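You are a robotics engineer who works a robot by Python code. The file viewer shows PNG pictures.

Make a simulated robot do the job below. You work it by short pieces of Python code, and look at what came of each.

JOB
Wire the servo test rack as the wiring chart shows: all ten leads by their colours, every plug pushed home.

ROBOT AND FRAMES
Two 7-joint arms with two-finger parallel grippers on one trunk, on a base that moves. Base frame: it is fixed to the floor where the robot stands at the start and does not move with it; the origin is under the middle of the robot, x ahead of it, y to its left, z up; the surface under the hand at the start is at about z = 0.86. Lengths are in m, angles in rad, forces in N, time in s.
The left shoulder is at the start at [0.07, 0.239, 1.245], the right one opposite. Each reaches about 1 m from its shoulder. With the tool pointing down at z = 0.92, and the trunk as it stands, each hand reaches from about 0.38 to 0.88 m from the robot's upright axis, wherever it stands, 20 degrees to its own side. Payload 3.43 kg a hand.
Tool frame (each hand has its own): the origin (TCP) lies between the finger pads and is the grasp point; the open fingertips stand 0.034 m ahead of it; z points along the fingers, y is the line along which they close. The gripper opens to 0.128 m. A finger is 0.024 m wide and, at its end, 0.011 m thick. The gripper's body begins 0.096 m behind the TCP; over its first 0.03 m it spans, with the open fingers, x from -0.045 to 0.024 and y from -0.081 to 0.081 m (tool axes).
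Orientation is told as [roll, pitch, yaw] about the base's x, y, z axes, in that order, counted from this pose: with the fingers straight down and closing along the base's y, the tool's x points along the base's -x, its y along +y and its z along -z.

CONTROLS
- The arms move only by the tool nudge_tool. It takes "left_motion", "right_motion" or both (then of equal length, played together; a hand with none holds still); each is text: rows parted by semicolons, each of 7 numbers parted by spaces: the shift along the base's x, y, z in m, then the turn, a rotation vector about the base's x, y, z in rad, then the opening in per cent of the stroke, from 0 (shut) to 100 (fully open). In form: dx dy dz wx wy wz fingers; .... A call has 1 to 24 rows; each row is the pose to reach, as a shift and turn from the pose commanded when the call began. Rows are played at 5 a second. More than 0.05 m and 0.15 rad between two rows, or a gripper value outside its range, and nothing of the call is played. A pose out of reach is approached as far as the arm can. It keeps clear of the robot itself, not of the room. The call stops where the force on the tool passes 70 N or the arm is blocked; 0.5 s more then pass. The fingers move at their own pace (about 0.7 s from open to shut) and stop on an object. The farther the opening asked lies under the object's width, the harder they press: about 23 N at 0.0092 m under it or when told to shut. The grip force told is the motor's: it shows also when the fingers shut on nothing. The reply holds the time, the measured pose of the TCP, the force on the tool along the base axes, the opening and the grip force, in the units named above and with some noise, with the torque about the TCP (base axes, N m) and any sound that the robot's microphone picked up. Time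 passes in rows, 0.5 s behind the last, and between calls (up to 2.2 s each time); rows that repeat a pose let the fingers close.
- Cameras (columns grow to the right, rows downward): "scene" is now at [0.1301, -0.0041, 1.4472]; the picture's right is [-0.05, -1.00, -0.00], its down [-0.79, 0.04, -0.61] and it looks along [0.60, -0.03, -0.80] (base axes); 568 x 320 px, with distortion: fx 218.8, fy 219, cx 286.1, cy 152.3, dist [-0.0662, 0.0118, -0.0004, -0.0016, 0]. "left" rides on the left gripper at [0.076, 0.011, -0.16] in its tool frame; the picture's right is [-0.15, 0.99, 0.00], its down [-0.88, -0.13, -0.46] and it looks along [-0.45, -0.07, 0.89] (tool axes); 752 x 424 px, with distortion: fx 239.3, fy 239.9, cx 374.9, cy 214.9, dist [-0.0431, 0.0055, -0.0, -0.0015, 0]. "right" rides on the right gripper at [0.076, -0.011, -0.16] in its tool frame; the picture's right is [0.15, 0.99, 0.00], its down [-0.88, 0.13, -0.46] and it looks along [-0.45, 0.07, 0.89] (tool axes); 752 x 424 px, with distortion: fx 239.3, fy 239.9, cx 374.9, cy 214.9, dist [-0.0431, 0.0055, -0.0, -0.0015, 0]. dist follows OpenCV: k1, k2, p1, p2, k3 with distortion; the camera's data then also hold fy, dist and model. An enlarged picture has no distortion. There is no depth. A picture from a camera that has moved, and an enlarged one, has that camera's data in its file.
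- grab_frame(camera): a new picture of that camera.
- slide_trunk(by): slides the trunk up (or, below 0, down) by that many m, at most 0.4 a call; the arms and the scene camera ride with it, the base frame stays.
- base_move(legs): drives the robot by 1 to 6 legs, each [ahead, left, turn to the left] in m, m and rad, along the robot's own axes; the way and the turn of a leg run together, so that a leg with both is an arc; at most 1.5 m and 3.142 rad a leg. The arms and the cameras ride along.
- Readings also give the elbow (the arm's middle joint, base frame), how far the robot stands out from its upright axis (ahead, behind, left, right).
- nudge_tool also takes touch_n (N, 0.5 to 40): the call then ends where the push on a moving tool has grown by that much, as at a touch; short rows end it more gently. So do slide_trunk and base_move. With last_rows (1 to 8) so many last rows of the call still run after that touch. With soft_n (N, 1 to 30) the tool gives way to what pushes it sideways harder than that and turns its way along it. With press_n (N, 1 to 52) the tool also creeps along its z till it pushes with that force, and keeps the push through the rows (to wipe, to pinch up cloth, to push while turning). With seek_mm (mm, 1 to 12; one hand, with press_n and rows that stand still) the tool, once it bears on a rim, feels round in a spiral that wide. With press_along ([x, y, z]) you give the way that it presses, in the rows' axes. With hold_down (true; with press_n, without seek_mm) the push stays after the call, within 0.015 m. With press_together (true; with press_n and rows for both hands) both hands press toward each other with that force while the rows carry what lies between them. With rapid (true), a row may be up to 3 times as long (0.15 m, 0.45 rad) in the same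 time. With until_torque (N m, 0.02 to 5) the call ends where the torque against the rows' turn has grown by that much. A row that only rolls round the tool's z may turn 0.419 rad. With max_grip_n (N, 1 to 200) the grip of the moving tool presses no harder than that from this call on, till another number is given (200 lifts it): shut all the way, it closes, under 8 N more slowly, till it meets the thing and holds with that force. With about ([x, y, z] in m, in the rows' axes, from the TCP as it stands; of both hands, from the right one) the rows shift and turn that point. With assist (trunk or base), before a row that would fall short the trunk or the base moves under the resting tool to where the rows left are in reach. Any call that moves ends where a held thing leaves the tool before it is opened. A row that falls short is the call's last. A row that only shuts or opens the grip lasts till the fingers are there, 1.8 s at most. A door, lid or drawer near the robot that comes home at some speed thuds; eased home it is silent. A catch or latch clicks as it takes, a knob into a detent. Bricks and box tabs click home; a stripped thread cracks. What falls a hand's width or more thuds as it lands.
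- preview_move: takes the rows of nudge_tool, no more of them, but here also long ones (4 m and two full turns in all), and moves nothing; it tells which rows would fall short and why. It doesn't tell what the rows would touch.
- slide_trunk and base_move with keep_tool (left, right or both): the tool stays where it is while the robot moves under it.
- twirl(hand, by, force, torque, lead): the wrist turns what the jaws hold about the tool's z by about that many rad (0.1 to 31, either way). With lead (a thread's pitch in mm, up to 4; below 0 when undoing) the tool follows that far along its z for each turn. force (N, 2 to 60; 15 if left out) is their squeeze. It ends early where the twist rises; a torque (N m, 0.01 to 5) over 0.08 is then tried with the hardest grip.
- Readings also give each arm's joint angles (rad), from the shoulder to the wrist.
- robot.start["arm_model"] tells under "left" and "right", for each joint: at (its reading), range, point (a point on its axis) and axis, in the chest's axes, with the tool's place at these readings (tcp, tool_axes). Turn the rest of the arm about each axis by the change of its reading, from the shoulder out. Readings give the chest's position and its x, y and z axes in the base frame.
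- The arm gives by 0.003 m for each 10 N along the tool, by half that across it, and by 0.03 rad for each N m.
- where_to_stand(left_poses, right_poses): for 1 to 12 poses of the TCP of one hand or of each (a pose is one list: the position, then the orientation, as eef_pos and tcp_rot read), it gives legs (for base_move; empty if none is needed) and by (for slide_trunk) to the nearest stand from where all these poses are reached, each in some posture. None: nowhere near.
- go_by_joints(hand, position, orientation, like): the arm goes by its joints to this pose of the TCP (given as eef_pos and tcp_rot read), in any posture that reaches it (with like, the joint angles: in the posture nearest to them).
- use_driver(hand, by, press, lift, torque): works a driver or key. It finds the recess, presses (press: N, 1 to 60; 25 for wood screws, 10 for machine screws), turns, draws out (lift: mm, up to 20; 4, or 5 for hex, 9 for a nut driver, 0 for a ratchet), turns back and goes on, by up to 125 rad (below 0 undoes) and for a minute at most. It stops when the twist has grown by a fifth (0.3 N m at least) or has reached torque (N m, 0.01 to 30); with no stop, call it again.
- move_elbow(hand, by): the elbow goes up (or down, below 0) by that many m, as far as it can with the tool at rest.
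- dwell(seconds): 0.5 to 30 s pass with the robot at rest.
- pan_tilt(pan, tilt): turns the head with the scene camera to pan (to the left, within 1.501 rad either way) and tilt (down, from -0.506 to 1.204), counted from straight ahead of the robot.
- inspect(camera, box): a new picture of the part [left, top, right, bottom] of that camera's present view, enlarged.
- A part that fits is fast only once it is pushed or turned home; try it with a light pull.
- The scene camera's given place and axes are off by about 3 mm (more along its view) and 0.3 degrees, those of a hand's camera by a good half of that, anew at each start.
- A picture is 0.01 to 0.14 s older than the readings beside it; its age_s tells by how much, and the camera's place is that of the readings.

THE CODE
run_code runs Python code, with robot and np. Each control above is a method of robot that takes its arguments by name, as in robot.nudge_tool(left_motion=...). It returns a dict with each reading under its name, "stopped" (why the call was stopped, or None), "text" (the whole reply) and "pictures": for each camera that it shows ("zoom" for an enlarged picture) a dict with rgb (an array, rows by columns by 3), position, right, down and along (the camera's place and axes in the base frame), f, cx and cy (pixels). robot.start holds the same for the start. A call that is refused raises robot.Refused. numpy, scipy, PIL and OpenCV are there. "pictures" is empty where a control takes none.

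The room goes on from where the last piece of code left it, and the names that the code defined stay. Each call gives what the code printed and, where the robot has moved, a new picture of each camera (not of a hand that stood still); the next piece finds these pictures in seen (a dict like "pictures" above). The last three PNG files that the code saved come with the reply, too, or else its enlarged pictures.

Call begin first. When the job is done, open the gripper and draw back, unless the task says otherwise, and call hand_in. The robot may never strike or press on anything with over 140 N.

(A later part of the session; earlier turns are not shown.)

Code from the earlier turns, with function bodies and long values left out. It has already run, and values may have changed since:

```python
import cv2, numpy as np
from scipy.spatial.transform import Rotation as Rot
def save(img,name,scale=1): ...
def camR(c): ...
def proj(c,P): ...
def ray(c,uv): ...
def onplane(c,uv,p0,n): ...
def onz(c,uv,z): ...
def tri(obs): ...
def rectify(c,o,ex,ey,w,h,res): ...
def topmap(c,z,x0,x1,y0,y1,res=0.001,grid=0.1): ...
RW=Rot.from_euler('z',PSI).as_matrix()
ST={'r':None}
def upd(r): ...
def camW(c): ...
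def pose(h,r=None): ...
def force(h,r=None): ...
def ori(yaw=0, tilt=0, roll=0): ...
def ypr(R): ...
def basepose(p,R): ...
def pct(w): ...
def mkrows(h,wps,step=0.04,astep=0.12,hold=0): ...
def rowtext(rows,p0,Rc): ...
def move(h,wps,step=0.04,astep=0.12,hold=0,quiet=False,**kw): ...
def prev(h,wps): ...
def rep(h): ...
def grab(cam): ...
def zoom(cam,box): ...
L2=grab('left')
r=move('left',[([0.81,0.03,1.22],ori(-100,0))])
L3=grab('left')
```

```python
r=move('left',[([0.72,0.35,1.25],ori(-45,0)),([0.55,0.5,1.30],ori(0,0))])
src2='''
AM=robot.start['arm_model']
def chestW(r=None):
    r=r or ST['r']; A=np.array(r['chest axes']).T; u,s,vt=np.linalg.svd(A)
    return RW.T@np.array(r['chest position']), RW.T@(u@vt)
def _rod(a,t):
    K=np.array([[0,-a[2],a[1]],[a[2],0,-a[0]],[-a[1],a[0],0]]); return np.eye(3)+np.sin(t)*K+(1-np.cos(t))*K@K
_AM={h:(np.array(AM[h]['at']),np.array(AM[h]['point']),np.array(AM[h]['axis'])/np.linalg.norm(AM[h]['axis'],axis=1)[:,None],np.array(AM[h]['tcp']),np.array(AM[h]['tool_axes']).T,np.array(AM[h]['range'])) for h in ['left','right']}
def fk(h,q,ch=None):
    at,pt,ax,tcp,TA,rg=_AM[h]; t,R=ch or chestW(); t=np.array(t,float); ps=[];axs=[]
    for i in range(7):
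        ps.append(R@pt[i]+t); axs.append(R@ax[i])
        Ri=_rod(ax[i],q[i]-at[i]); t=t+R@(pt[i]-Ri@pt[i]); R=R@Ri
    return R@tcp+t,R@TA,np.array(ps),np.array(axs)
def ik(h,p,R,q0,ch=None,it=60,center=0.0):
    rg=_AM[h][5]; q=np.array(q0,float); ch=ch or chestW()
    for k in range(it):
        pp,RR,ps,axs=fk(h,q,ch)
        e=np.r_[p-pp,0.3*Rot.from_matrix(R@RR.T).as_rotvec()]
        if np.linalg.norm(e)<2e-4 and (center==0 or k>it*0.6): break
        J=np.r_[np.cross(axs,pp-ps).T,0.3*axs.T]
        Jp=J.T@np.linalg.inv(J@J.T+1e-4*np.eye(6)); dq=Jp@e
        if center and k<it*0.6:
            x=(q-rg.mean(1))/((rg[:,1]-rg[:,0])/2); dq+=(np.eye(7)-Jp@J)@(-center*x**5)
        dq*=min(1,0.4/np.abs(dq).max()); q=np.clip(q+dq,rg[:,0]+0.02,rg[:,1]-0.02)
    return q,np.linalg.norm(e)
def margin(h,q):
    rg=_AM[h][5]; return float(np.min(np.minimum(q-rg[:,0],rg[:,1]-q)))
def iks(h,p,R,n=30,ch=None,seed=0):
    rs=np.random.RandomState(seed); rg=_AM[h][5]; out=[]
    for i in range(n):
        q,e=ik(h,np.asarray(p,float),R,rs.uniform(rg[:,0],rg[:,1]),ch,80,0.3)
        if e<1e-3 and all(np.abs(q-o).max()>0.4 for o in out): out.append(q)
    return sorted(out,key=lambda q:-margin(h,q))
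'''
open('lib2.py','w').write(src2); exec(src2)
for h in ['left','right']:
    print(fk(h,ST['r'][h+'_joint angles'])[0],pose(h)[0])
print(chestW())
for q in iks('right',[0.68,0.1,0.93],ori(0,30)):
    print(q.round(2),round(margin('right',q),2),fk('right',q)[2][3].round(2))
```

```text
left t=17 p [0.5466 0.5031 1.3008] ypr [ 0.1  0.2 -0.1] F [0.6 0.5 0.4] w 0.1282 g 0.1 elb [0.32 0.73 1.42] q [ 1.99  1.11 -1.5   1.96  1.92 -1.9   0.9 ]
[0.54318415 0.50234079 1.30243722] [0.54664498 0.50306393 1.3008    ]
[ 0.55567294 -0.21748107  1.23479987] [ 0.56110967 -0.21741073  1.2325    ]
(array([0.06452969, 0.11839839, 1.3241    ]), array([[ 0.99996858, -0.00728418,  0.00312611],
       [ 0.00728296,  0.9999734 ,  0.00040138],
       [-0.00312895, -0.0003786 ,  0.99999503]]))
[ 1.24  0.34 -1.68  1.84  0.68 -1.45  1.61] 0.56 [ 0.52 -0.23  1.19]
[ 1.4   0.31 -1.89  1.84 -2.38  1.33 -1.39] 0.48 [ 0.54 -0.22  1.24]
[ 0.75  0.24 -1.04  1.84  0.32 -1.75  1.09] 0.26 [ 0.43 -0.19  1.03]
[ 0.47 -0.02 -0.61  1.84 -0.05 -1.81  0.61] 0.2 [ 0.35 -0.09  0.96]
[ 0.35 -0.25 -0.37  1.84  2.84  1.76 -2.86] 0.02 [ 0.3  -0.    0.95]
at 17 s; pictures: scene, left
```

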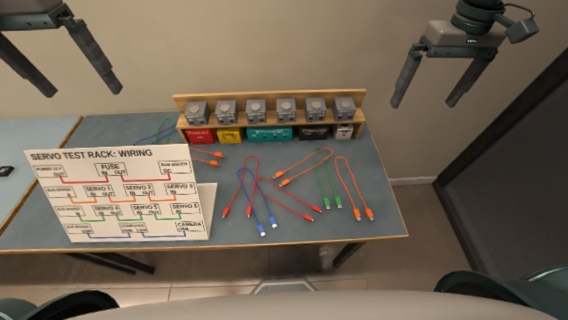

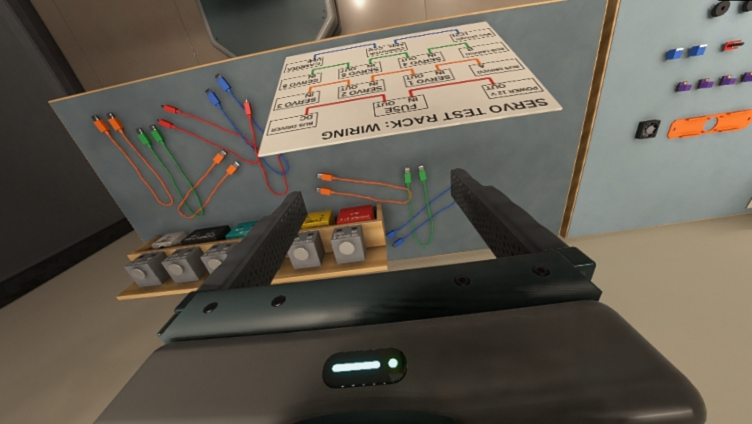

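```python
src3='''
def goj(h,p,R,like=None):
    P,O=basepose(p,R); kw={} if like is None else {'like':[float(x) for x in like]}
    r=upd(robot.go_by_joints(hand=h,position=P,orientation=O,**kw))
    if r['stopped']: print('STOPPED',r['stopped'])
    rep(h); return r
'''
open('lib3.py','w').write(src3); exec(src3)
qs=iks('right',[0.58,-0.2,1.18],ori(0,30))
for q in qs: print(q.round(2),round(margin('right',q),2),fk('right',q)[2][3].round(2))
q,e=ik('right',np.array([0.58,-0.2,1.18]),ori(0,30),[1.5,1.0,-1.7,2,0.9,-1.4,1.0]);print(q,e,fk('right',q)[2][3])
```

```text
[ 1.66  1.19 -1.46  2.41 -1.9   1.49 -1.91] 0.1 [ 0.32 -0.5   1.34]
[-0.58  2.18  0.53  2.41  1.24 -0.95  1.42] 0.1 [ 0.3  -0.46  1.53]
[ 1.6   1.19 -1.39  2.41  1.24 -1.52  1.22] 0.1 [ 0.32 -0.5   1.34]
[ 2.49 -0.38  2.5   2.41 -1.21 -0.79 -1.99] 0.02 [0.4  0.02 1.63]
[ 2.49 -0.38  2.5   2.41  1.93  0.79  1.15] 0.02 [0.4  0.02 1.63]
[-1.13  1.96  1.26  2.41 -1.89  1.34 -1.86] 0.02 [ 0.31 -0.5   1.4 ]
[ 1.68640688  1.19452014 -1.4965412   2.41079655  1.24264147 -1.48216358  1.23259461] 7.390554126042724e-06 [ 0.32051181 -0.50509314  1.34918258]
at 17 s; pictures: none, as the robot has not moved
```

```python
q,e=ik('right',np.array([0.58,-0.22,1.23]),ori(0,0),[1.8,0.8,-1.55,1.8,1.7,-1.8,1.0]);print(q,e,fk('right',q)[2][3])
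r=goj('right',[0.58,-0.22,1.23],ori(0,0),like=q)
prev('right',[([0.60,-0.1,1.10],ori(0,10)),([0.64,0.0,1.0],ori(0,40))])
```

```text
[ 1.81509452  1.04478866 -1.4906171   1.97943037  1.80444509 -1.78671642  0.97249706] 4.0053576473402165e-07 [ 0.36946365 -0.47238287  1.38651598]
right t=24 p [ 0.5809 -0.2203  1.2303] ypr [0.1 0.1 0.3] F [-0.3 -0.2 -0.2] w 0.1282 g 0.0 elb [ 0.37 -0.48  1.38] q [ 1.78  1.05 -1.43  1.99  1.8  -1.82  0.98]
every row is in reach
at 24 s; pictures: scene, right
```

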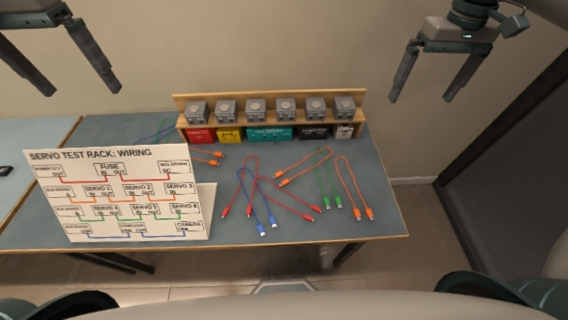

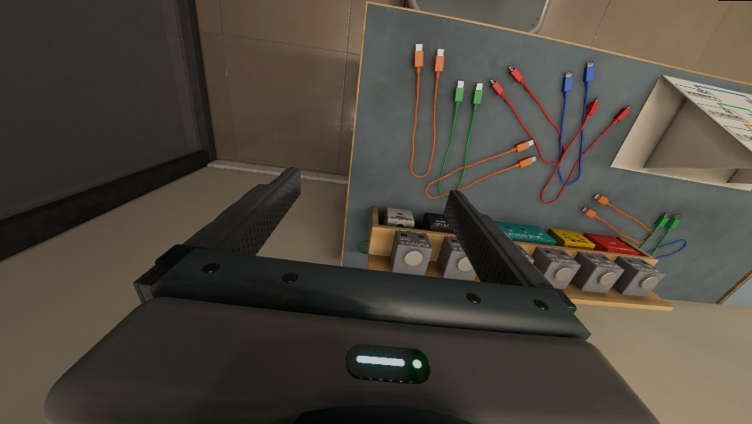

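```python
r=move('right',[([0.62,-0.1,1.10],ori(0,10)),([0.67,-0.03,1.0],ori(0,45))])
A1=grab('right')
def box_at(c,P,half):
    uv=proj(c,P); return [max(0,uv[0]-half),max(0,uv[1]-half*424/752),min(751,uv[0]+half),min(423,uv[1]+half*424/752)]
Z1=zoom('right',box_at(A1,[0.74,-0.035,0.89],63))
Z2=zoom('right',box_at(A1,[0.74,-0.035,0.99],63))
save(Z1['rgb'][::-1,::-1],'z1.png');save(Z2['rgb'][::-1,::-1],'z2.png')
```

```text
right t=28 p [ 0.6676 -0.0296  0.9996] ypr [-0.1 45.1 -0.5] F [ 0.3 -0.4  0.1] w 0.1282 g 0.1 elb [ 0.48 -0.36  1.22] q [ 1.3   0.68 -1.74  2.22  0.41 -1.5   1.68]
at 28 s; pictures: scene, right, z1.png, z2.png
```

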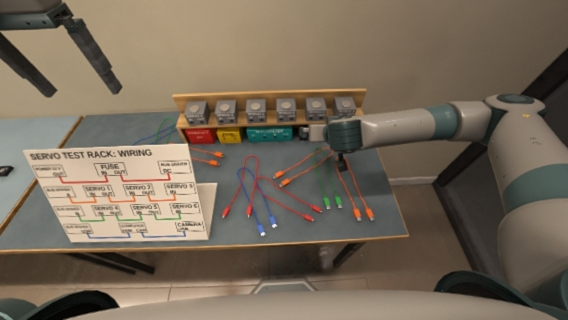

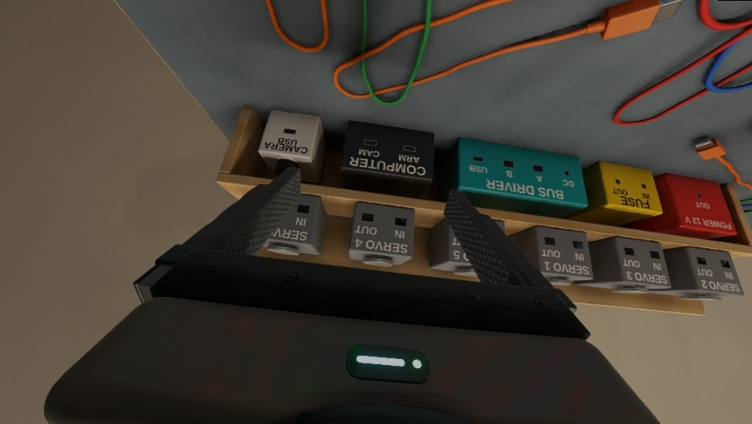

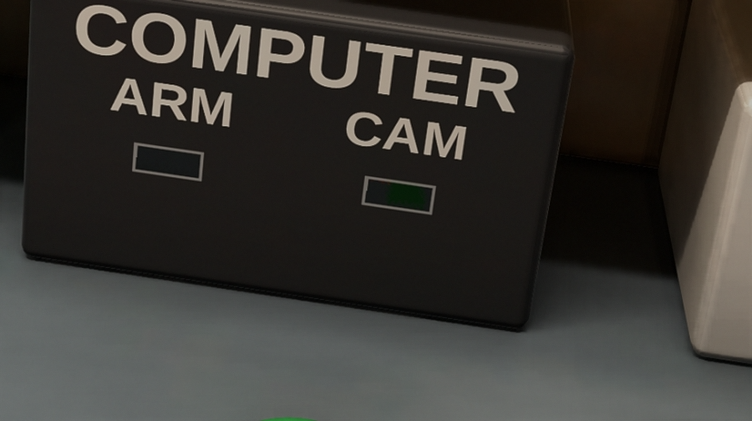

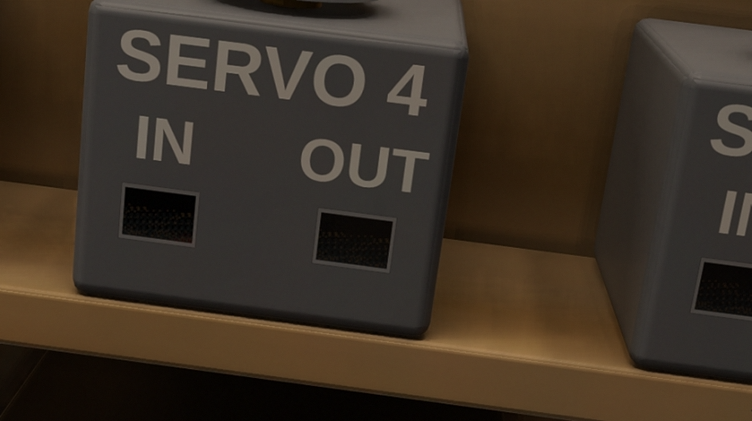

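```python
import time
t0=time.time(); z=zoom('right',[300,100,426,171]); print(time.time()-t0, ST['r']['t'])
def front(c,u,v0,v1,z0,z1,res=0.0006,grid=0.05):
    w=int((v1-v0)/res);h=int((z1-z0)/res)
    im=rectify(c,[u,v1,z1],[0,-1,0],[0,0,-1],w,h,res).copy()
    if grid:
        for v in np.arange(np.ceil(v0/grid)*grid,v1,grid):
            x=int(round((v1-v)/res)); cv2.line(im,(x,0),(x,8),(255,255,0),1); cv2.putText(im,'%.3f'%v,(x-18,20),0,0.4,(255,255,0),1)
        for zz in np.arange(np.ceil(z0/grid)*grid,z1,grid):
            y=int(round((z1-zz)/res)); cv2.line(im,(0,y),(8,y),(255,255,0),1); cv2.putText(im,'%.3f'%zz,(10,y+4),0,0.4,(255,255,0),1)
    return im
save(front(A1,0.745,-0.22,0.52,0.84,1.06),'f.png')
ZS=[zoom('scene',[170,85,275,150]),zoom('scene',[270,85,375,150])]
save(np.vstack([front(ZS[0],0.745,-0.22,0.52,0.84,1.06),front(ZS[1],0.745,-0.22,0.52,0.84,1.06)]),'f2.png')
```

```text
1.4030396938323975 28.0
at 28 s; pictures: f.png, f2.png
```

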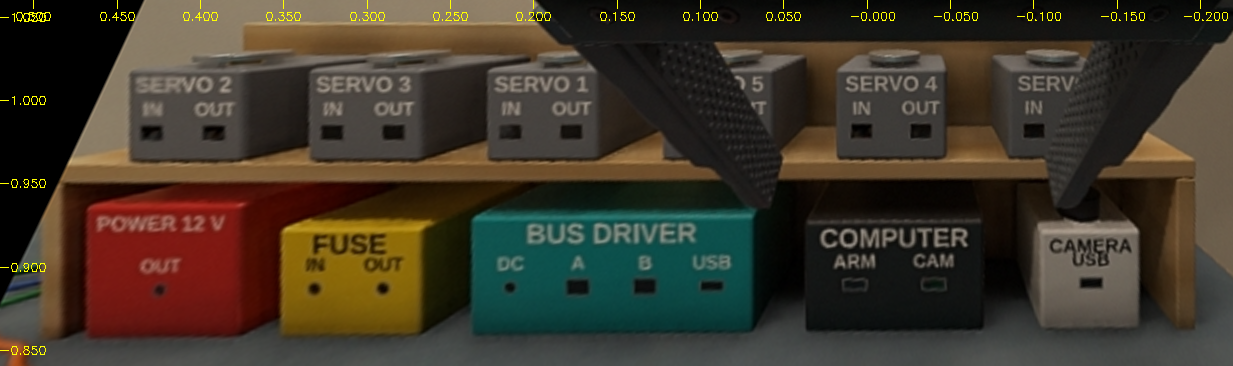

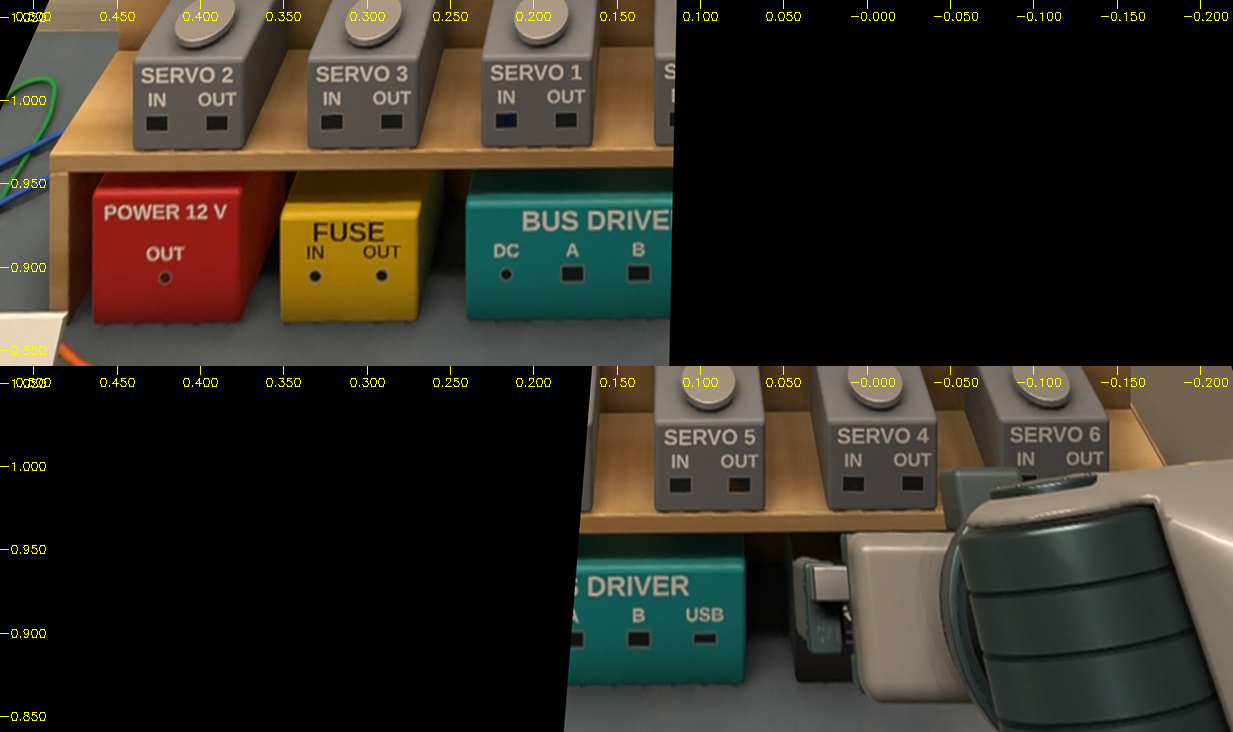

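```python
SOCK={'P':(0.423,0.888,'dc'),'Fi':(0.331,0.888,'dc'),'Fo':(0.291,0.888,'dc'),'DC':(0.215,0.888,'dc'),'A':(0.175,0.888,'sv'),'B':(0.135,0.888,'sv'),'USB':(0.095,0.888,'usb'),
'ARM':(0.008,0.888,'usb'),'CAM':(-0.039,0.888,'usb'),'CU':(-0.134,0.888,'usb'),
'2i':(0.427,0.981,'sv'),'2o':(0.391,0.981,'sv'),'3i':(0.321,0.981,'sv'),'3o':(0.285,0.981,'sv'),'1i':(0.215,0.981,'sv'),'1o':(0.179,0.981,'sv'),
'5i':(0.110,0.981,'sv'),'5o':(0.074,0.981,'sv'),'4i':(0.004,0.981,'sv'),'4o':(-0.032,0.981,'sv'),'6i':(-0.100,0.981,'sv'),'6o':(-0.136,0.981,'sv')}
SP={k:np.array([0.745,v[0],v[1]]) for k,v in SOCK.items()}
def zoomr(cam,box):
    r=robot.inspect(camera=cam,box=[int(round(b)) for b in box]); c=camW(r['pictures']['zoom']); return c
CAL=[]
def calshot(h,groups):
    c=grab(h); out=[]
    for g in groups:
        P=np.mean([SP[k] for k in g],0); uv=proj(c,P)
        if not(63<uv[0]<689 and 36<uv[1]<388): print('skip',g,uv.round()); continue
        z=zoomr(h,box_at(c,P,63)); z['names']=g; z['hand']=h; z['tcp']=pose(h); z['full']=c; CAL.append(z)
calshot('right',[['ARM','CAM'],['4i','4o'],['B','USB','A'],['CU'],['1i','1o']])
print(CAL[0]['position'],CAL[0]['full']['position'],CAL[0]['along'],CAL[0]['full']['along'],CAL[0]['f'],CAL[0]['cx'],CAL[0]['cy'])
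r=move('right',[([0.68,-0.13,0.96],ori(0,30))],hold=1)
calshot('right',[['CU'],['ARM','CAM'],['B','USB']])
r=move('right',[([0.67,-0.12,1.04],ori(0,30))],hold=1)
calshot('right',[['CU'],['6i','6o'],['ARM','CAM'],['4i','4o'],['5i','5o']])
r=move('right',[([0.67,0.09,1.04],ori(0,30))],hold=1)
calshot('right',[['A','B','USB'],['5i','5o'],['ARM','CAM'],['4i','4o'],['1i','1o'],['Fi','Fo']])
r=move('right',[([0.68,0.15,0.95],ori(0,30))],hold=1)
calshot('right',[['A','B','DC'],['USB'],['ARM','CAM'],['Fi','Fo'],['P']])
```

```text
[ 0.50278939 -0.03957023  1.0576    ] [ 0.50278939 -0.03957023  1.0576    ] [ 0.94875186  0.05932023 -0.3106    ] [ 0.94875186  0.05932023 -0.3106    ] 1394.2 285.4 623.8
right t=29 p [ 0.6817 -0.1304  0.9596] ypr [-0.1 29.8  0.5] F [-0.5  0.2  0.6] w 0.1282 g 0.0 elb [ 0.42 -0.43  1.25] q [ 1.34  0.88 -1.74  2.06  0.74 -1.19  1.39]
right t=31 p [ 0.6694 -0.1226  1.0414] ypr [ 0.2 29.7 -0. ] F [-0.3 -0.5  0.4] w 0.1282 g 0.1 elb [ 0.42 -0.44  1.3 ] q [ 1.48  0.9  -1.7   2.17  0.9  -1.31  1.39]
right t=33 p [0.6682 0.0937 1.0396] ypr [-0.3 30.1 -0.3] F [ 0.2  0.3 -0.1] w 0.1282 g 0.2 elb [ 0.54 -0.24  1.28] q [ 1.46  0.37 -1.67  2.01  0.89 -1.55  1.69]
right t=35 p [0.6806 0.1494 0.9495] ypr [ 0.5 30.3  0. ] F [-0.4 -0.   0. ] w 0.1282 g 0.1 elb [ 0.54 -0.19  1.22] q [ 1.33  0.24 -1.74  1.81  0.75 -1.46  1.69]
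at 35 s; pictures: scene, right, 068_zoom.png, 069_zoom.png, 070_zoom.png
```

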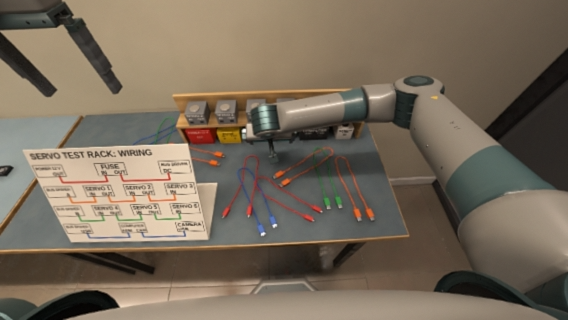

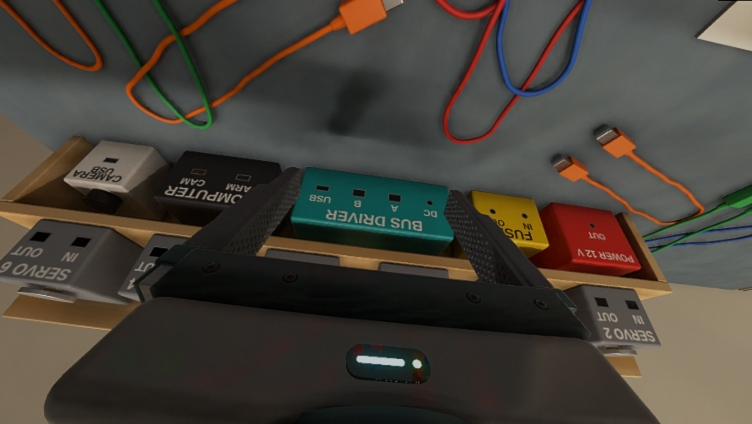

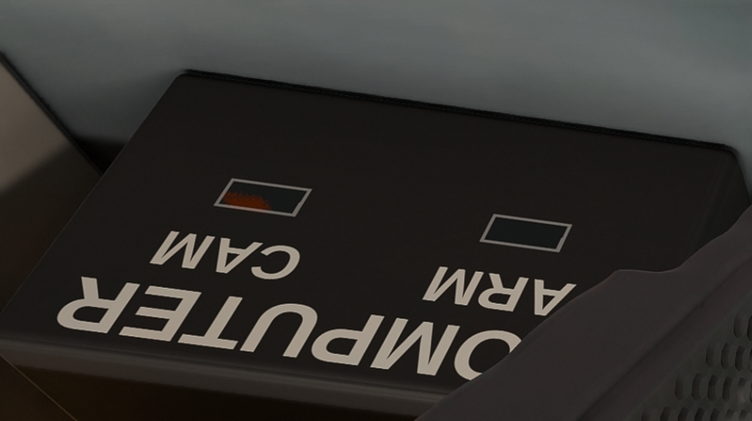

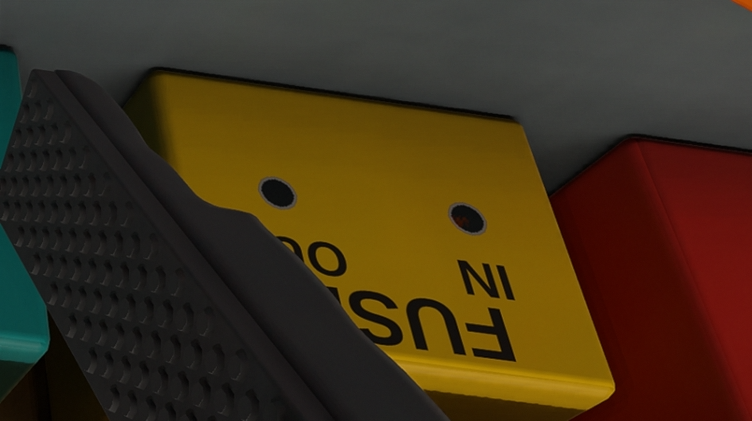

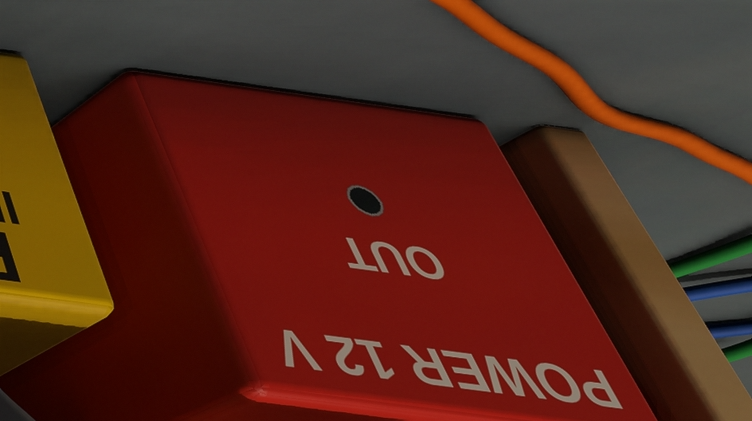

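```python
r=move('right',[([0.66,0.15,1.03],ori(0,30)),([0.68,0.27,1.03],ori(35,35))],hold=1)
calshot('right',[['Fi','Fo'],['P'],['3i','3o'],['2i','2o'],['A','B','DC'],['1i','1o']])
r=move('right',[([0.68,0.27,0.96],ori(35,35))],hold=1)
calshot('right',[['Fi','Fo'],['P'],['A','B','DC']])
r=move('right',[([0.66,0.20,1.03],ori(10,30)),([0.67,0.19,1.05],ori(0,20))],hold=1)
calshot('right',[['Fi','Fo'],['P'],['3i','3o'],['2i','2o'],['A','B','DC'],['1i','1o']])
r=move('right',[([0.66,0.0,1.03],ori(-35,30))],hold=1)
calshot('right',[['4i','4o'],['6i','6o'],['CU'],['ARM','CAM'],['A','B','USB']])
def patch(c,P,half=0.012,res=0.0001,u=None):
    n=int(round(2*half/res))+1
    return rectify(c,[P[0] if u is None else u,P[1]+half,P[2]+half],[0,-1,0],[0,0,-1],n,n,res)
tiles=[]
for i,z in enumerate(CAL):
    for k in z['names']:
        t=patch(z,SP[k],res=0.0002).copy(); cv2.putText(t,'%d %s'%(i,k),(2,12),0,0.4,(255,255,255),1); tiles.append(t)
def mosaic(tiles,n):
    tiles=list(tiles)
    while len(tiles)%n: tiles.append(np.zeros_like(tiles[0]))
    return np.vstack([np.hstack(tiles[i:i+n]) for i in range(0,len(tiles),n)])
save(mosaic(tiles,11),'m.png')
```

```text
right t=37 p [0.6785 0.2644 1.0308] ypr [33.3 34.3 -0.1] F [-9.2 -9.1  0.9] w 0.1282 g 0.0 elb [ 0.56 -0.14  1.27] q [ 1.46  0.14 -1.7   1.76  0.87 -1.2   1.21]
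right t=38 p [0.6835 0.2749 0.9605] ypr [36.4 35.6 -0.2] F [-0.  -0.5  0.5] w 0.1282 g 0.0 elb [ 0.55 -0.14  1.22] q [ 1.34  0.12 -1.76  1.68  0.74 -1.08  1.17]
right t=40 p [0.6687 0.1919 1.0498] ypr [ 0.1 20.2  0.1] F [-0.1  0.2 -0.3] w 0.1282 g 0.1 elb [ 0.56 -0.15  1.28] q [ 1.45  0.15 -1.56  1.74  1.1  -1.58  1.59]
right t=42 p [ 0.6601 -0.002   1.0292] ypr [-35.1  29.9   0.3] F [ 0.6 -0.4 -0.1] w 0.1282 g 0.1 elb [ 0.53 -0.27  1.27] q [ 1.45  0.44 -1.67  2.    0.98 -1.78  2.17]
at 42 s; pictures: scene, right, m.png
```

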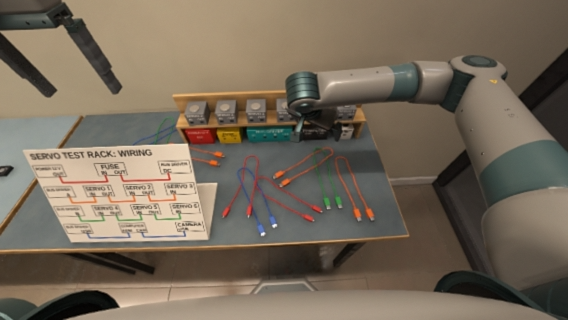

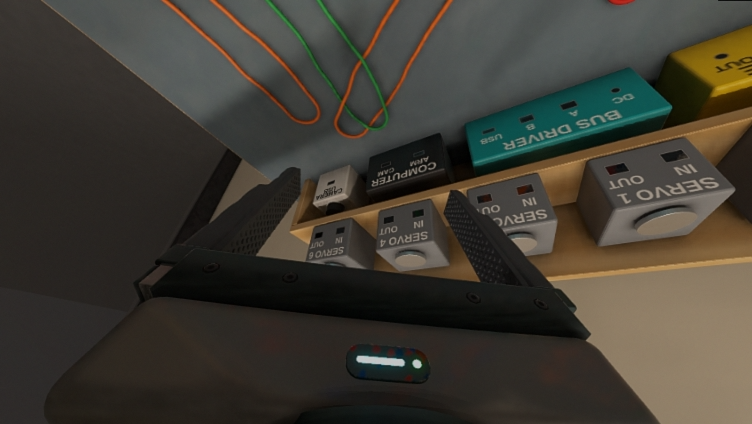

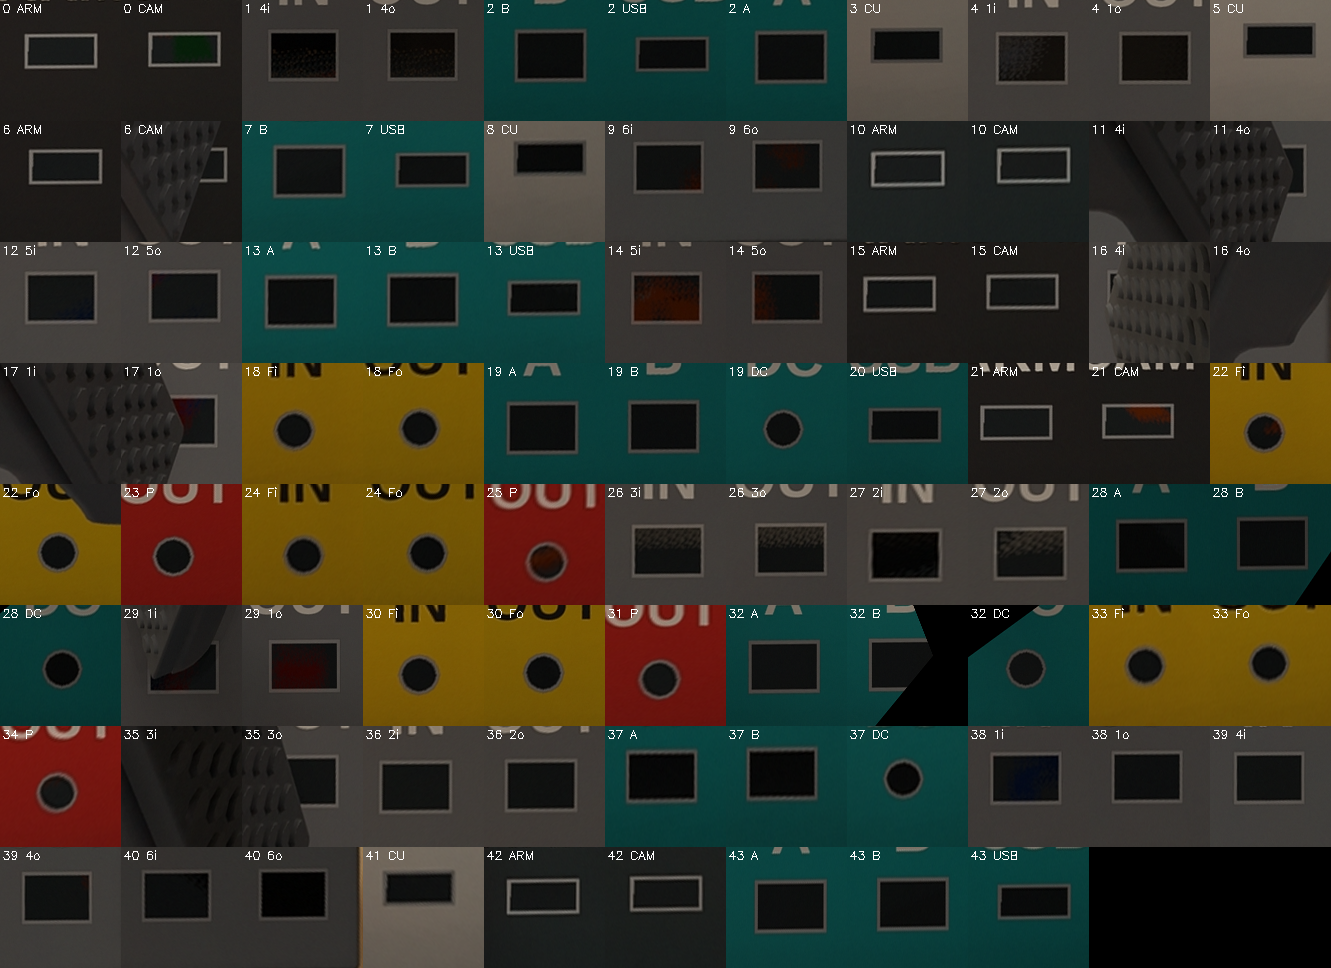

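```python
r=move('right',[([0.60,0.0,1.08],ori(0,20))],hold=1)
DIM={'sv':(0.0126,0.0089),'usb':(0.0130,0.0056),'dc':(0.0062,0.0062)}
def detect(c,P,kind,half=0.012,res=0.0001):
    g=cv2.cvtColor(patch(c,P,half,res),cv2.COLOR_RGB2GRAY).astype(np.float32)
    g=np.log(cv2.GaussianBlur(g,(0,0),1.0)+10)
    w,h=DIM[kind]; n=int((w+0.002)/res)|1; m=int((h+0.002)/res)|1
    X,Y=np.meshgrid((np.arange(n)-n//2)*res,(np.arange(m)-m//2)*res)
    d=np.hypot(X,Y)-w/2 if kind=='dc' else np.maximum(np.abs(X)-w/2,np.abs(Y)-h/2)
    pos=np.exp(-((d-0.00035)/0.00025)**2); neg=np.exp(-((d+0.0004)/0.0003)**2)
    T=(pos/pos.sum()-neg/neg.sum()).astype(np.float32)
    s=cv2.matchTemplate(g,T,cv2.TM_CCORR); _,mx,_,(x,y)=cv2.minMaxLoc(s)
    dx=dy=0
    if 0<x<s.shape[1]-1: dx=0.5*(s[y,x-1]-s[y,x+1])/(s[y,x-1]-2*s[y,x]+s[y,x+1]-1e-9)
    if 0<y<s.shape[0]-1: dy=0.5*(s[y-1,x]-s[y+1,x])/(s[y-1,x]-2*s[y,x]+s[y+1,x]-1e-9)
    return np.array([P[0],P[1]+half-(x+dx+n//2)*res,P[2]+half-(y+dy+m//2)*res]),mx
BAD={(6,'CAM'),(11,'4i'),(11,'4o'),(16,'4i'),(16,'4o'),(17,'1i'),(17,'1o'),(29,'1i'),(32,'B'),(35,'3i'),(35,'3o')}
OBS=[];tiles=[]
for i,z in enumerate(CAL):
    for k in z['names']:
        if (i,k) in BAD: continue
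        Q,s=detect(z,SP[k],SOCK[k][2]); OBS.append((i,k,proj(z,Q),s))
        t=patch(z,Q,0.009,res=0.00015).copy(); cv2.putText(t,'%d %s'%(i,k),(2,12),0,0.4,(255,255,255),1); cv2.drawMarker(t,(60,60),(0,255,0),0,120,1); tiles.append(t)
save(mosaic(tiles,11),'m.png')
for k in SOCK:
    ob=[(CAL[i],uv) for i,kk,uv,s in OBS if kk==k]
    if len(ob)>1:
        p,e=tri(ob); print(k,p.round(4),np.round(e,1))
```

```text
right t=44 p [ 0.6013 -0.0007  1.0816] ypr [ 0.1 20.1  0.1] F [0.  0.  0.2] w 0.1282 g 0.0 elb [ 0.5  -0.34  1.31] q [ 1.55  0.62 -1.6   2.24  1.18 -1.56  1.63]
P [0.745  0.4237 0.8854] [4.1 5.5 1.1 3.6]
Fi [0.7454 0.3321 0.8861] [3.5 1.6 5.8 1.1 3.4]
Fo [0.7456 0.2916 0.8862] [3.1 1.6 5.8 0.9 3.4]
DC [0.7473 0.216  0.8852] [2.7 5.6 0.6 2.8]
A [0.7462 0.1753 0.887 ] [3.4 2.  3.5 5.7 1.7 3.7 4.3]
B [0.7459 0.135  0.888 ] [2.6 5.2 1.9 5.9 5.2 4.1 5.2]
USB [0.7461 0.0948 0.888 ] [2.7 5.  1.9 6.3 4.5]
ARM [0.747  0.0087 0.8881] [2.8 5.  2.1 2.  7.5 4.8]
CAM [ 0.7476 -0.0394  0.8876] [3.5 2.8 1.5 7.  4.8]
CU [ 0.7478 -0.1353  0.8893] [2.1 2.8 1.1 1.6]
2i [0.7543 0.44   0.9719] [0.2 0.2]
2o [0.7541 0.4013 0.9724] [0.3 0.3]
1i [0.7466 0.2158 0.981 ] [0.5 0.4]
1o [0.7463 0.1791 0.9809] [1.1 6.2 3.5]
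5i [0.7449 0.1097 0.982 ] [0.1 0.2]
5o [0.7454 0.0738 0.9818] [0.4 0.5]
4i [0.7462 0.0039 0.9817] [0.8 0.7]
4o [ 0.7464 -0.0319  0.9818] [1.  0.9]
6i [ 0.7467 -0.1004  0.9823] [0.8 0.7]
6o [ 0.7472 -0.1362  0.9823] [1.  0.8]
at 44 s; pictures: scene, right, m.png
```

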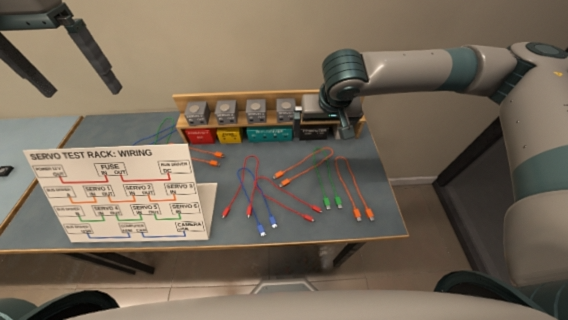

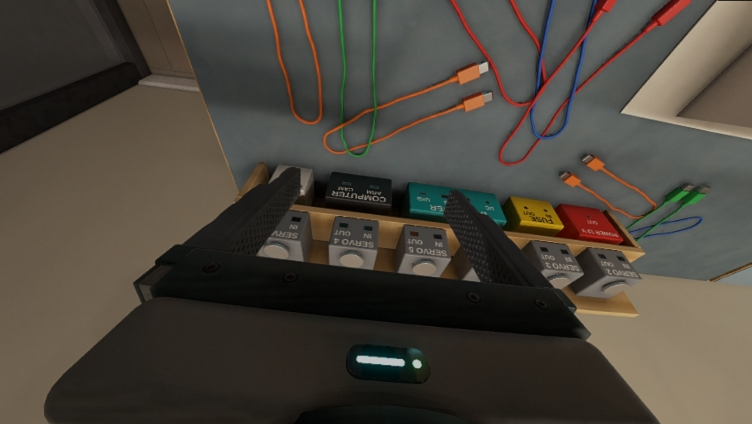

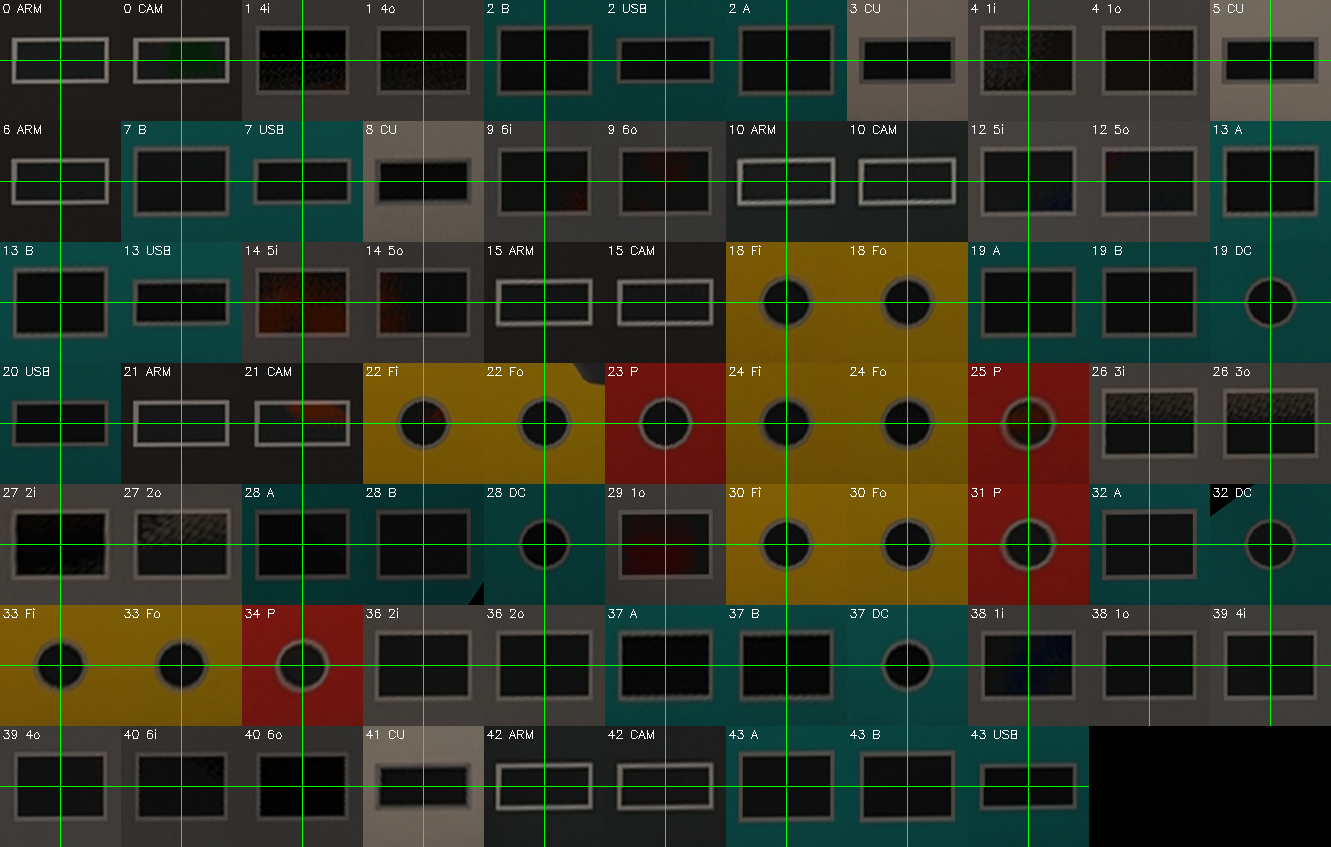

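```python
from scipy.optimize import least_squares
def corr(c,x):
    d=dict(c); R=camR(c)
    d['position']=np.asarray(c['position'])+R.T@x[:3]
    R2=Rot.from_rotvec(x[3:6]).as_matrix()@R
    d['right'],d['down'],d['along']=R2; return d
names=list(SOCK)
def rackP(x):
    out={}
    for j,k in enumerate(names):
        v=x[6+j]; up=SOCK[k][1]>0.93
        out[k]=np.array([x[0]+x[1]*(v-0.15)+(x[2] if up else 0),v,(x[4] if up else x[3])+x[5]*(v-0.15)])
    return out
def resid(x):
    P=rackP(x[6:]); e=[]
    for i,k,uv,s in OBS:
        c=corr(CAL[i],x[:6]); d=np.linalg.norm(P[k]-c['position'])
        e+=list((proj(c,P[k])-uv)/c['f']*d*1000)
    return np.r_[e,x[:3]/0.002*0.15,x[3:6]/0.003*0.15]
x0=np.r_[np.zeros(6),0.746,0,0,0.888,0.981,0,[SOCK[k][0] for k in names]]
sol=least_squares(resid,x0,loss='soft_l1',f_scale=0.3,x_scale=0.001)
x=sol.x; print('cam mm',x[:3]*1000,'deg',np.degrees(x[3:6])); print(x[6:12])
e=resid(x)[:-6].reshape(-1,2); print('rms',e.std(0))
for (i,k,uv,s),ee in zip(OBS,e): print(i,k,ee.round(2),end=' | ')
print(); print({k:v.round(4) for k,v in rackP(x[6:]).items()})
for i in [0,5,8,13,19,24,30,33,39]:
    c=CAL[i]; p,R=c['tcp']; print(i,(R.T@(c['position']-p)).round(4),(R.T@c['along']).round(4),(R.T@c['right']).round(4))
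```

```text
cam mm [ 1.98789186  2.32589358 -1.04610719] deg [-0.27255436  0.40799931  0.20442546]
[ 0.74588796 -0.00240398  0.00038993  0.88824468  0.9815735  -0.00822621]
rms [0.56317575 0.61042843]
0 ARM [ 0.15 -0.16] | 0 CAM [ 0.09 -0.15] | 1 4i [-0.28  0.22] | 1 4o [-0.25  0.29] | 2 B [ 0.07 -0.33] | 2 USB [ 0.22 -0.26] | 2 A [ 0.33 -0.34] | 3 CU [-0.29 -0.24] | 4 1i [ 0.43 -0.21] | 4 1o [ 0.07 -0.13] | 5 CU [ 0.11 -1.05] | 6 ARM [ 0.13 -1.02] | 7 B [-0.2  -1.15] | 7 USB [ 0.04 -1.08] | 8 CU [ 0.12 -0.71] | 9 6i [-0.13  0.06] | 9 6o [-0.06 -0.02] | 10 ARM [-0.06 -0.06] | 10 CAM [ 0.08 -0.25] | 12 5i [-0.25  0.72] | 12 5o [-0.21  0.58] | 13 A [-0.55  0.17] | 13 B [-0.62  0.13] | 13 USB [-0.34  0.15] | 14 5i [ 0.26 -0.08] | 14 5o [ 0.19 -0.06] | 15 ARM [-0.1   0.16] | 15 CAM [-0.01  0.14] | 18 Fi [-0.12  0.48] | 18 Fo [-0.14  0.42] | 19 A [-1.05  0.22] | 19 B [-1.22  0.18] | 19 DC [-0.73  0.28] | 20 USB [-1.12  0.15] | 21 ARM [-1.36  0.18] | 21 CAM [-1.63  0.16] | 22 Fi [-0.4  0.4] | 22 Fo [-0.44  0.36] | 23 P [-0.58  0.44] | 24 Fi [1.08 1.23] | 24 Fo [1.09 1.16] | 25 P [1.08 1.56] | 26 3i [-0.02  0.03] | 26 3o [ 0.01 -0.02] | 27 2i [0.76 0.62] | 27 2o [0.56 0.46] | 28 A [1.14 0.85] | 28 B [1.44 0.95] | 28 DC [1.18 0.98] | 29 1o [ 0.45 -0.11] | 30 Fi [-0.23 -0.14] | 30 Fo [-0.15 -0.21] | 31 P [-0.44 -0.03] | 32 A [-0.29 -0.75] | 32 DC [-0.06 -0.44] | 33 Fi [ 0.2 -0.5] | 33 Fo [ 0.19 -0.61] | 34 P [ 0.17 -0.28] | 36 2i [-0.25 -1.13] | 36 2o [-0.27 -1.15] | 37 A [-0.22 -1.08] | 37 B [-0.25 -1.22] | 37 DC [ 0.01 -0.93] | 38 1i [-0.46 -1.36] | 38 1o [-0.53 -1.43] | 39 4i [0.25 0.02] | 39 4o [0.27 0.08] | 40 6i [0.22 0.26] | 40 6o [0.14 0.36] | 41 CU [0.23 0.11] | 42 ARM [ 0.62 -0.  ] | 42 CAM [ 0.57 -0.01] | 43 A [0.61 0.08] | 43 B [0.39 0.13] | 43 USB [0.61 0.04] | 
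{'P': array([0.7452, 0.4233, 0.886 ]), 'Fi': array([0.7455, 0.3319, 0.8867]), 'Fo': array([0.7455, 0.2913, 0.8871]), 'DC': array([0.7457, 0.2153, 0.8877]), 'A': array([0.7458, 0.1746, 0.888 ]), 'B': array([0.7459, 0.1343, 0.8884]), 'USB': array([0.746 , 0.0942, 0.8887]), 'ARM': array([0.7462, 0.0081, 0.8894]), 'CAM': array([ 0.7463, -0.0399,  0.8898]), 'CU': array([ 0.7466, -0.1358,  0.8906]), '2i': array([0.7456, 0.429 , 0.9793]), '2o': array([0.7457, 0.3922, 0.9796]), '3i': array([0.7459, 0.3213, 0.9802]), '3o': array([0.746 , 0.2849, 0.9805]), '1i': array([0.7461, 0.2153, 0.981 ]), '1o': array([0.7462, 0.1788, 0.9813]), '5i': array([0.7464, 0.1103, 0.9819]), '5o': array([0.7465, 0.074 , 0.9822]), '4i': array([0.7466, 0.0042, 0.9828]), '4o': array([ 0.7467, -0.0317,  0.9831]), '6i': array([ 0.7469, -0.1004,  0.9836]), '6o': array([ 0.747 , -0.1362,  0.9839])}
0 [ 0.0753 -0.0114 -0.1576] [-0.4498  0.0674  0.8907] [ 0.1456  0.9893 -0.0014]
5 [ 0.0757 -0.0122 -0.1586] [-0.452   0.0682  0.8895] [ 0.1457  0.9893 -0.0018]
8 [ 0.0761 -0.0116 -0.159 ] [-0.454   0.0672  0.8884] [0.1479 0.989  0.0008]
13 [ 0.0761 -0.0121 -0.159 ] [-0.45    0.0685  0.8904] [ 0.1458  0.9893 -0.0023]
19 [ 0.0758 -0.0112 -0.1588] [-0.4507  0.0654  0.8903] [0.1445 0.9896 0.0005]
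24 [ 0.0761 -0.0121 -0.159 ] [-0.4489  0.0647  0.8913] [0.1451 0.9894 0.0012]
30 [ 0.0768 -0.0112 -0.158 ] [-0.4522  0.0674  0.8893] [ 0.1468  0.9892 -0.0003]
33 [ 0.0747 -0.0115 -0.1606] [-0.4519  0.0673  0.8895] [ 0.145   0.9894 -0.0012]
39 [ 0.0753 -0.0102 -0.1607] [-0.4497  0.0665  0.8908] [0.1475 0.989  0.0007]
at 44 s; pictures: none, as the robot has not moved
```

```python
XC={'right':x[:6].copy(),'left':np.zeros(6)}
SP=rackP(x[6:])
r=move('right',[([0.58,0.02,1.12],ori(90,0,0),0)],hold=4)
G1=zoomr('scene',[215,0,425,160])
def boxpts(lo,hi):
    return np.array([[a,b,c] for a in (lo[0],hi[0]) for b in (lo[1],hi[1]) for c in (lo[2],hi[2])])
def drawbox(im,c,P8,col=(255,255,0)):
    uv=proj(c,P8)
    for i in range(8):
        for b in (1,2,4):
            if not i&b: cv2.line(im,tuple(np.round(uv[i]*8).astype(int)),tuple(np.round(uv[i|b]*8).astype(int)),col,1,cv2.LINE_AA,3)
print(ST['r']['right_gripper_width'])
```

```text
right t=48 p [0.58   0.0197 1.1193] ypr [89.8 -0.1 -0.2] F [ 0.3 -0.4 -0.5] w 0.0 g 17.8 elb [ 0.51 -0.31  1.36] q [ 1.65  0.55 -1.6   2.04  1.63 -1.56 -0.08]
0.0
at 48 s; pictures: scene, right, 104_zoom.png
```

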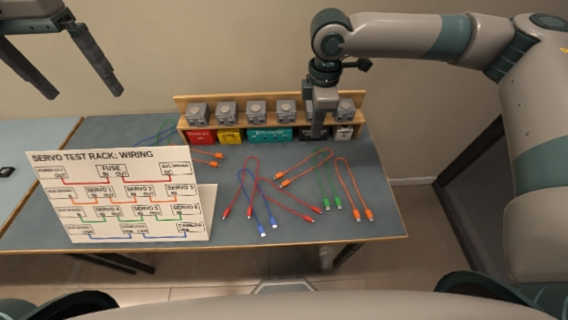

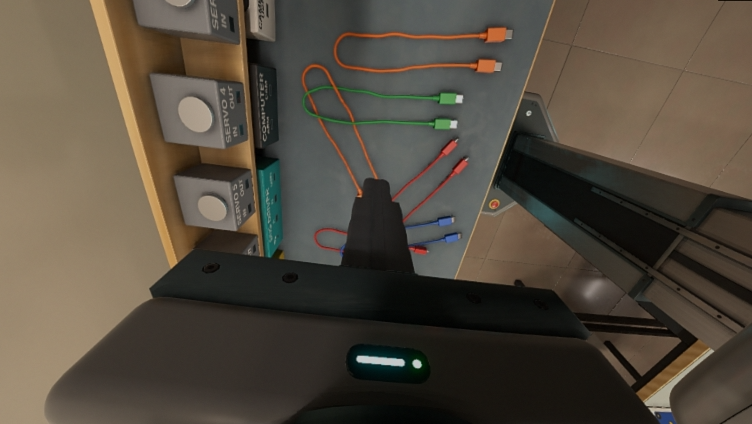

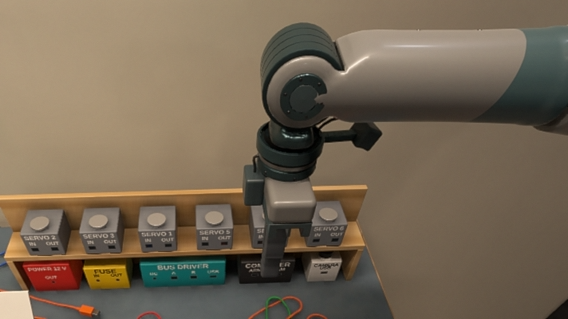

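```python
def toolview(c,h,plane,off=0.0,a=(-0.09,0.14),zr=(-0.31,0.06),res=0.0005,g=0.02):
    p,R=pose(h); ex=R[:,0] if plane=='x' else R[:,1]; n=R[:,1] if plane=='x' else R[:,0]
    w=int((a[1]-a[0])/res);hh=int((zr[1]-zr[0])/res)
    im=rectify(c,p+n*off+ex*a[0]+R[:,2]*zr[0],ex,R[:,2],w,hh,res).copy()
    for s in np.arange(np.ceil(a[0]/g)*g,a[1],g):
        for t in np.arange(np.ceil(zr[0]/g)*g,zr[1],g):
            cv2.drawMarker(im,(int(round((s-a[0])/res)),int(round((t-zr[0])/res))),(255,255,0),0,4,1)
        cv2.putText(im,'%d'%round(s*1000),(int((s-a[0])/res)-10,10),0,0.35,(255,255,0),1)
    for t in np.arange(np.ceil(zr[0]/g)*g,zr[1],g): cv2.putText(im,'%d'%round(t*1000),(0,int((t-zr[0])/res)+4),0,0.35,(255,255,0),1)
    return im
a=toolview(G1,'right','x')
r=move('right',[([0.58,0.02,1.12],ori(0,-20,0),16)],hold=3)
G2=zoomr('scene',[215,0,425,190])
b=toolview(G2,'right','y',0.012,a=(-0.11,0.11))
save(np.hstack([a,b]),'g.png')
c=grab('right'); G3=zoomr('right',[290,160,460,290])
save(toolview(G3,'right','y',0.012,a=(-0.04,0.04),zr=(-0.07,0.045),res=0.00015,g=0.005),'g2.png')
```

```text
right t=51 p [0.5799 0.0224 1.1193] ypr [ -0.1 -20.2   0.1] F [-0.   0.9  0.8] w 0.0199 g 0.0 elb [ 0.52 -0.29  1.37] q [ 1.69  0.49 -1.69  1.76  1.99 -1.59  1.26]
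at 51 s; pictures: scene, right, g.png, g2.png
```

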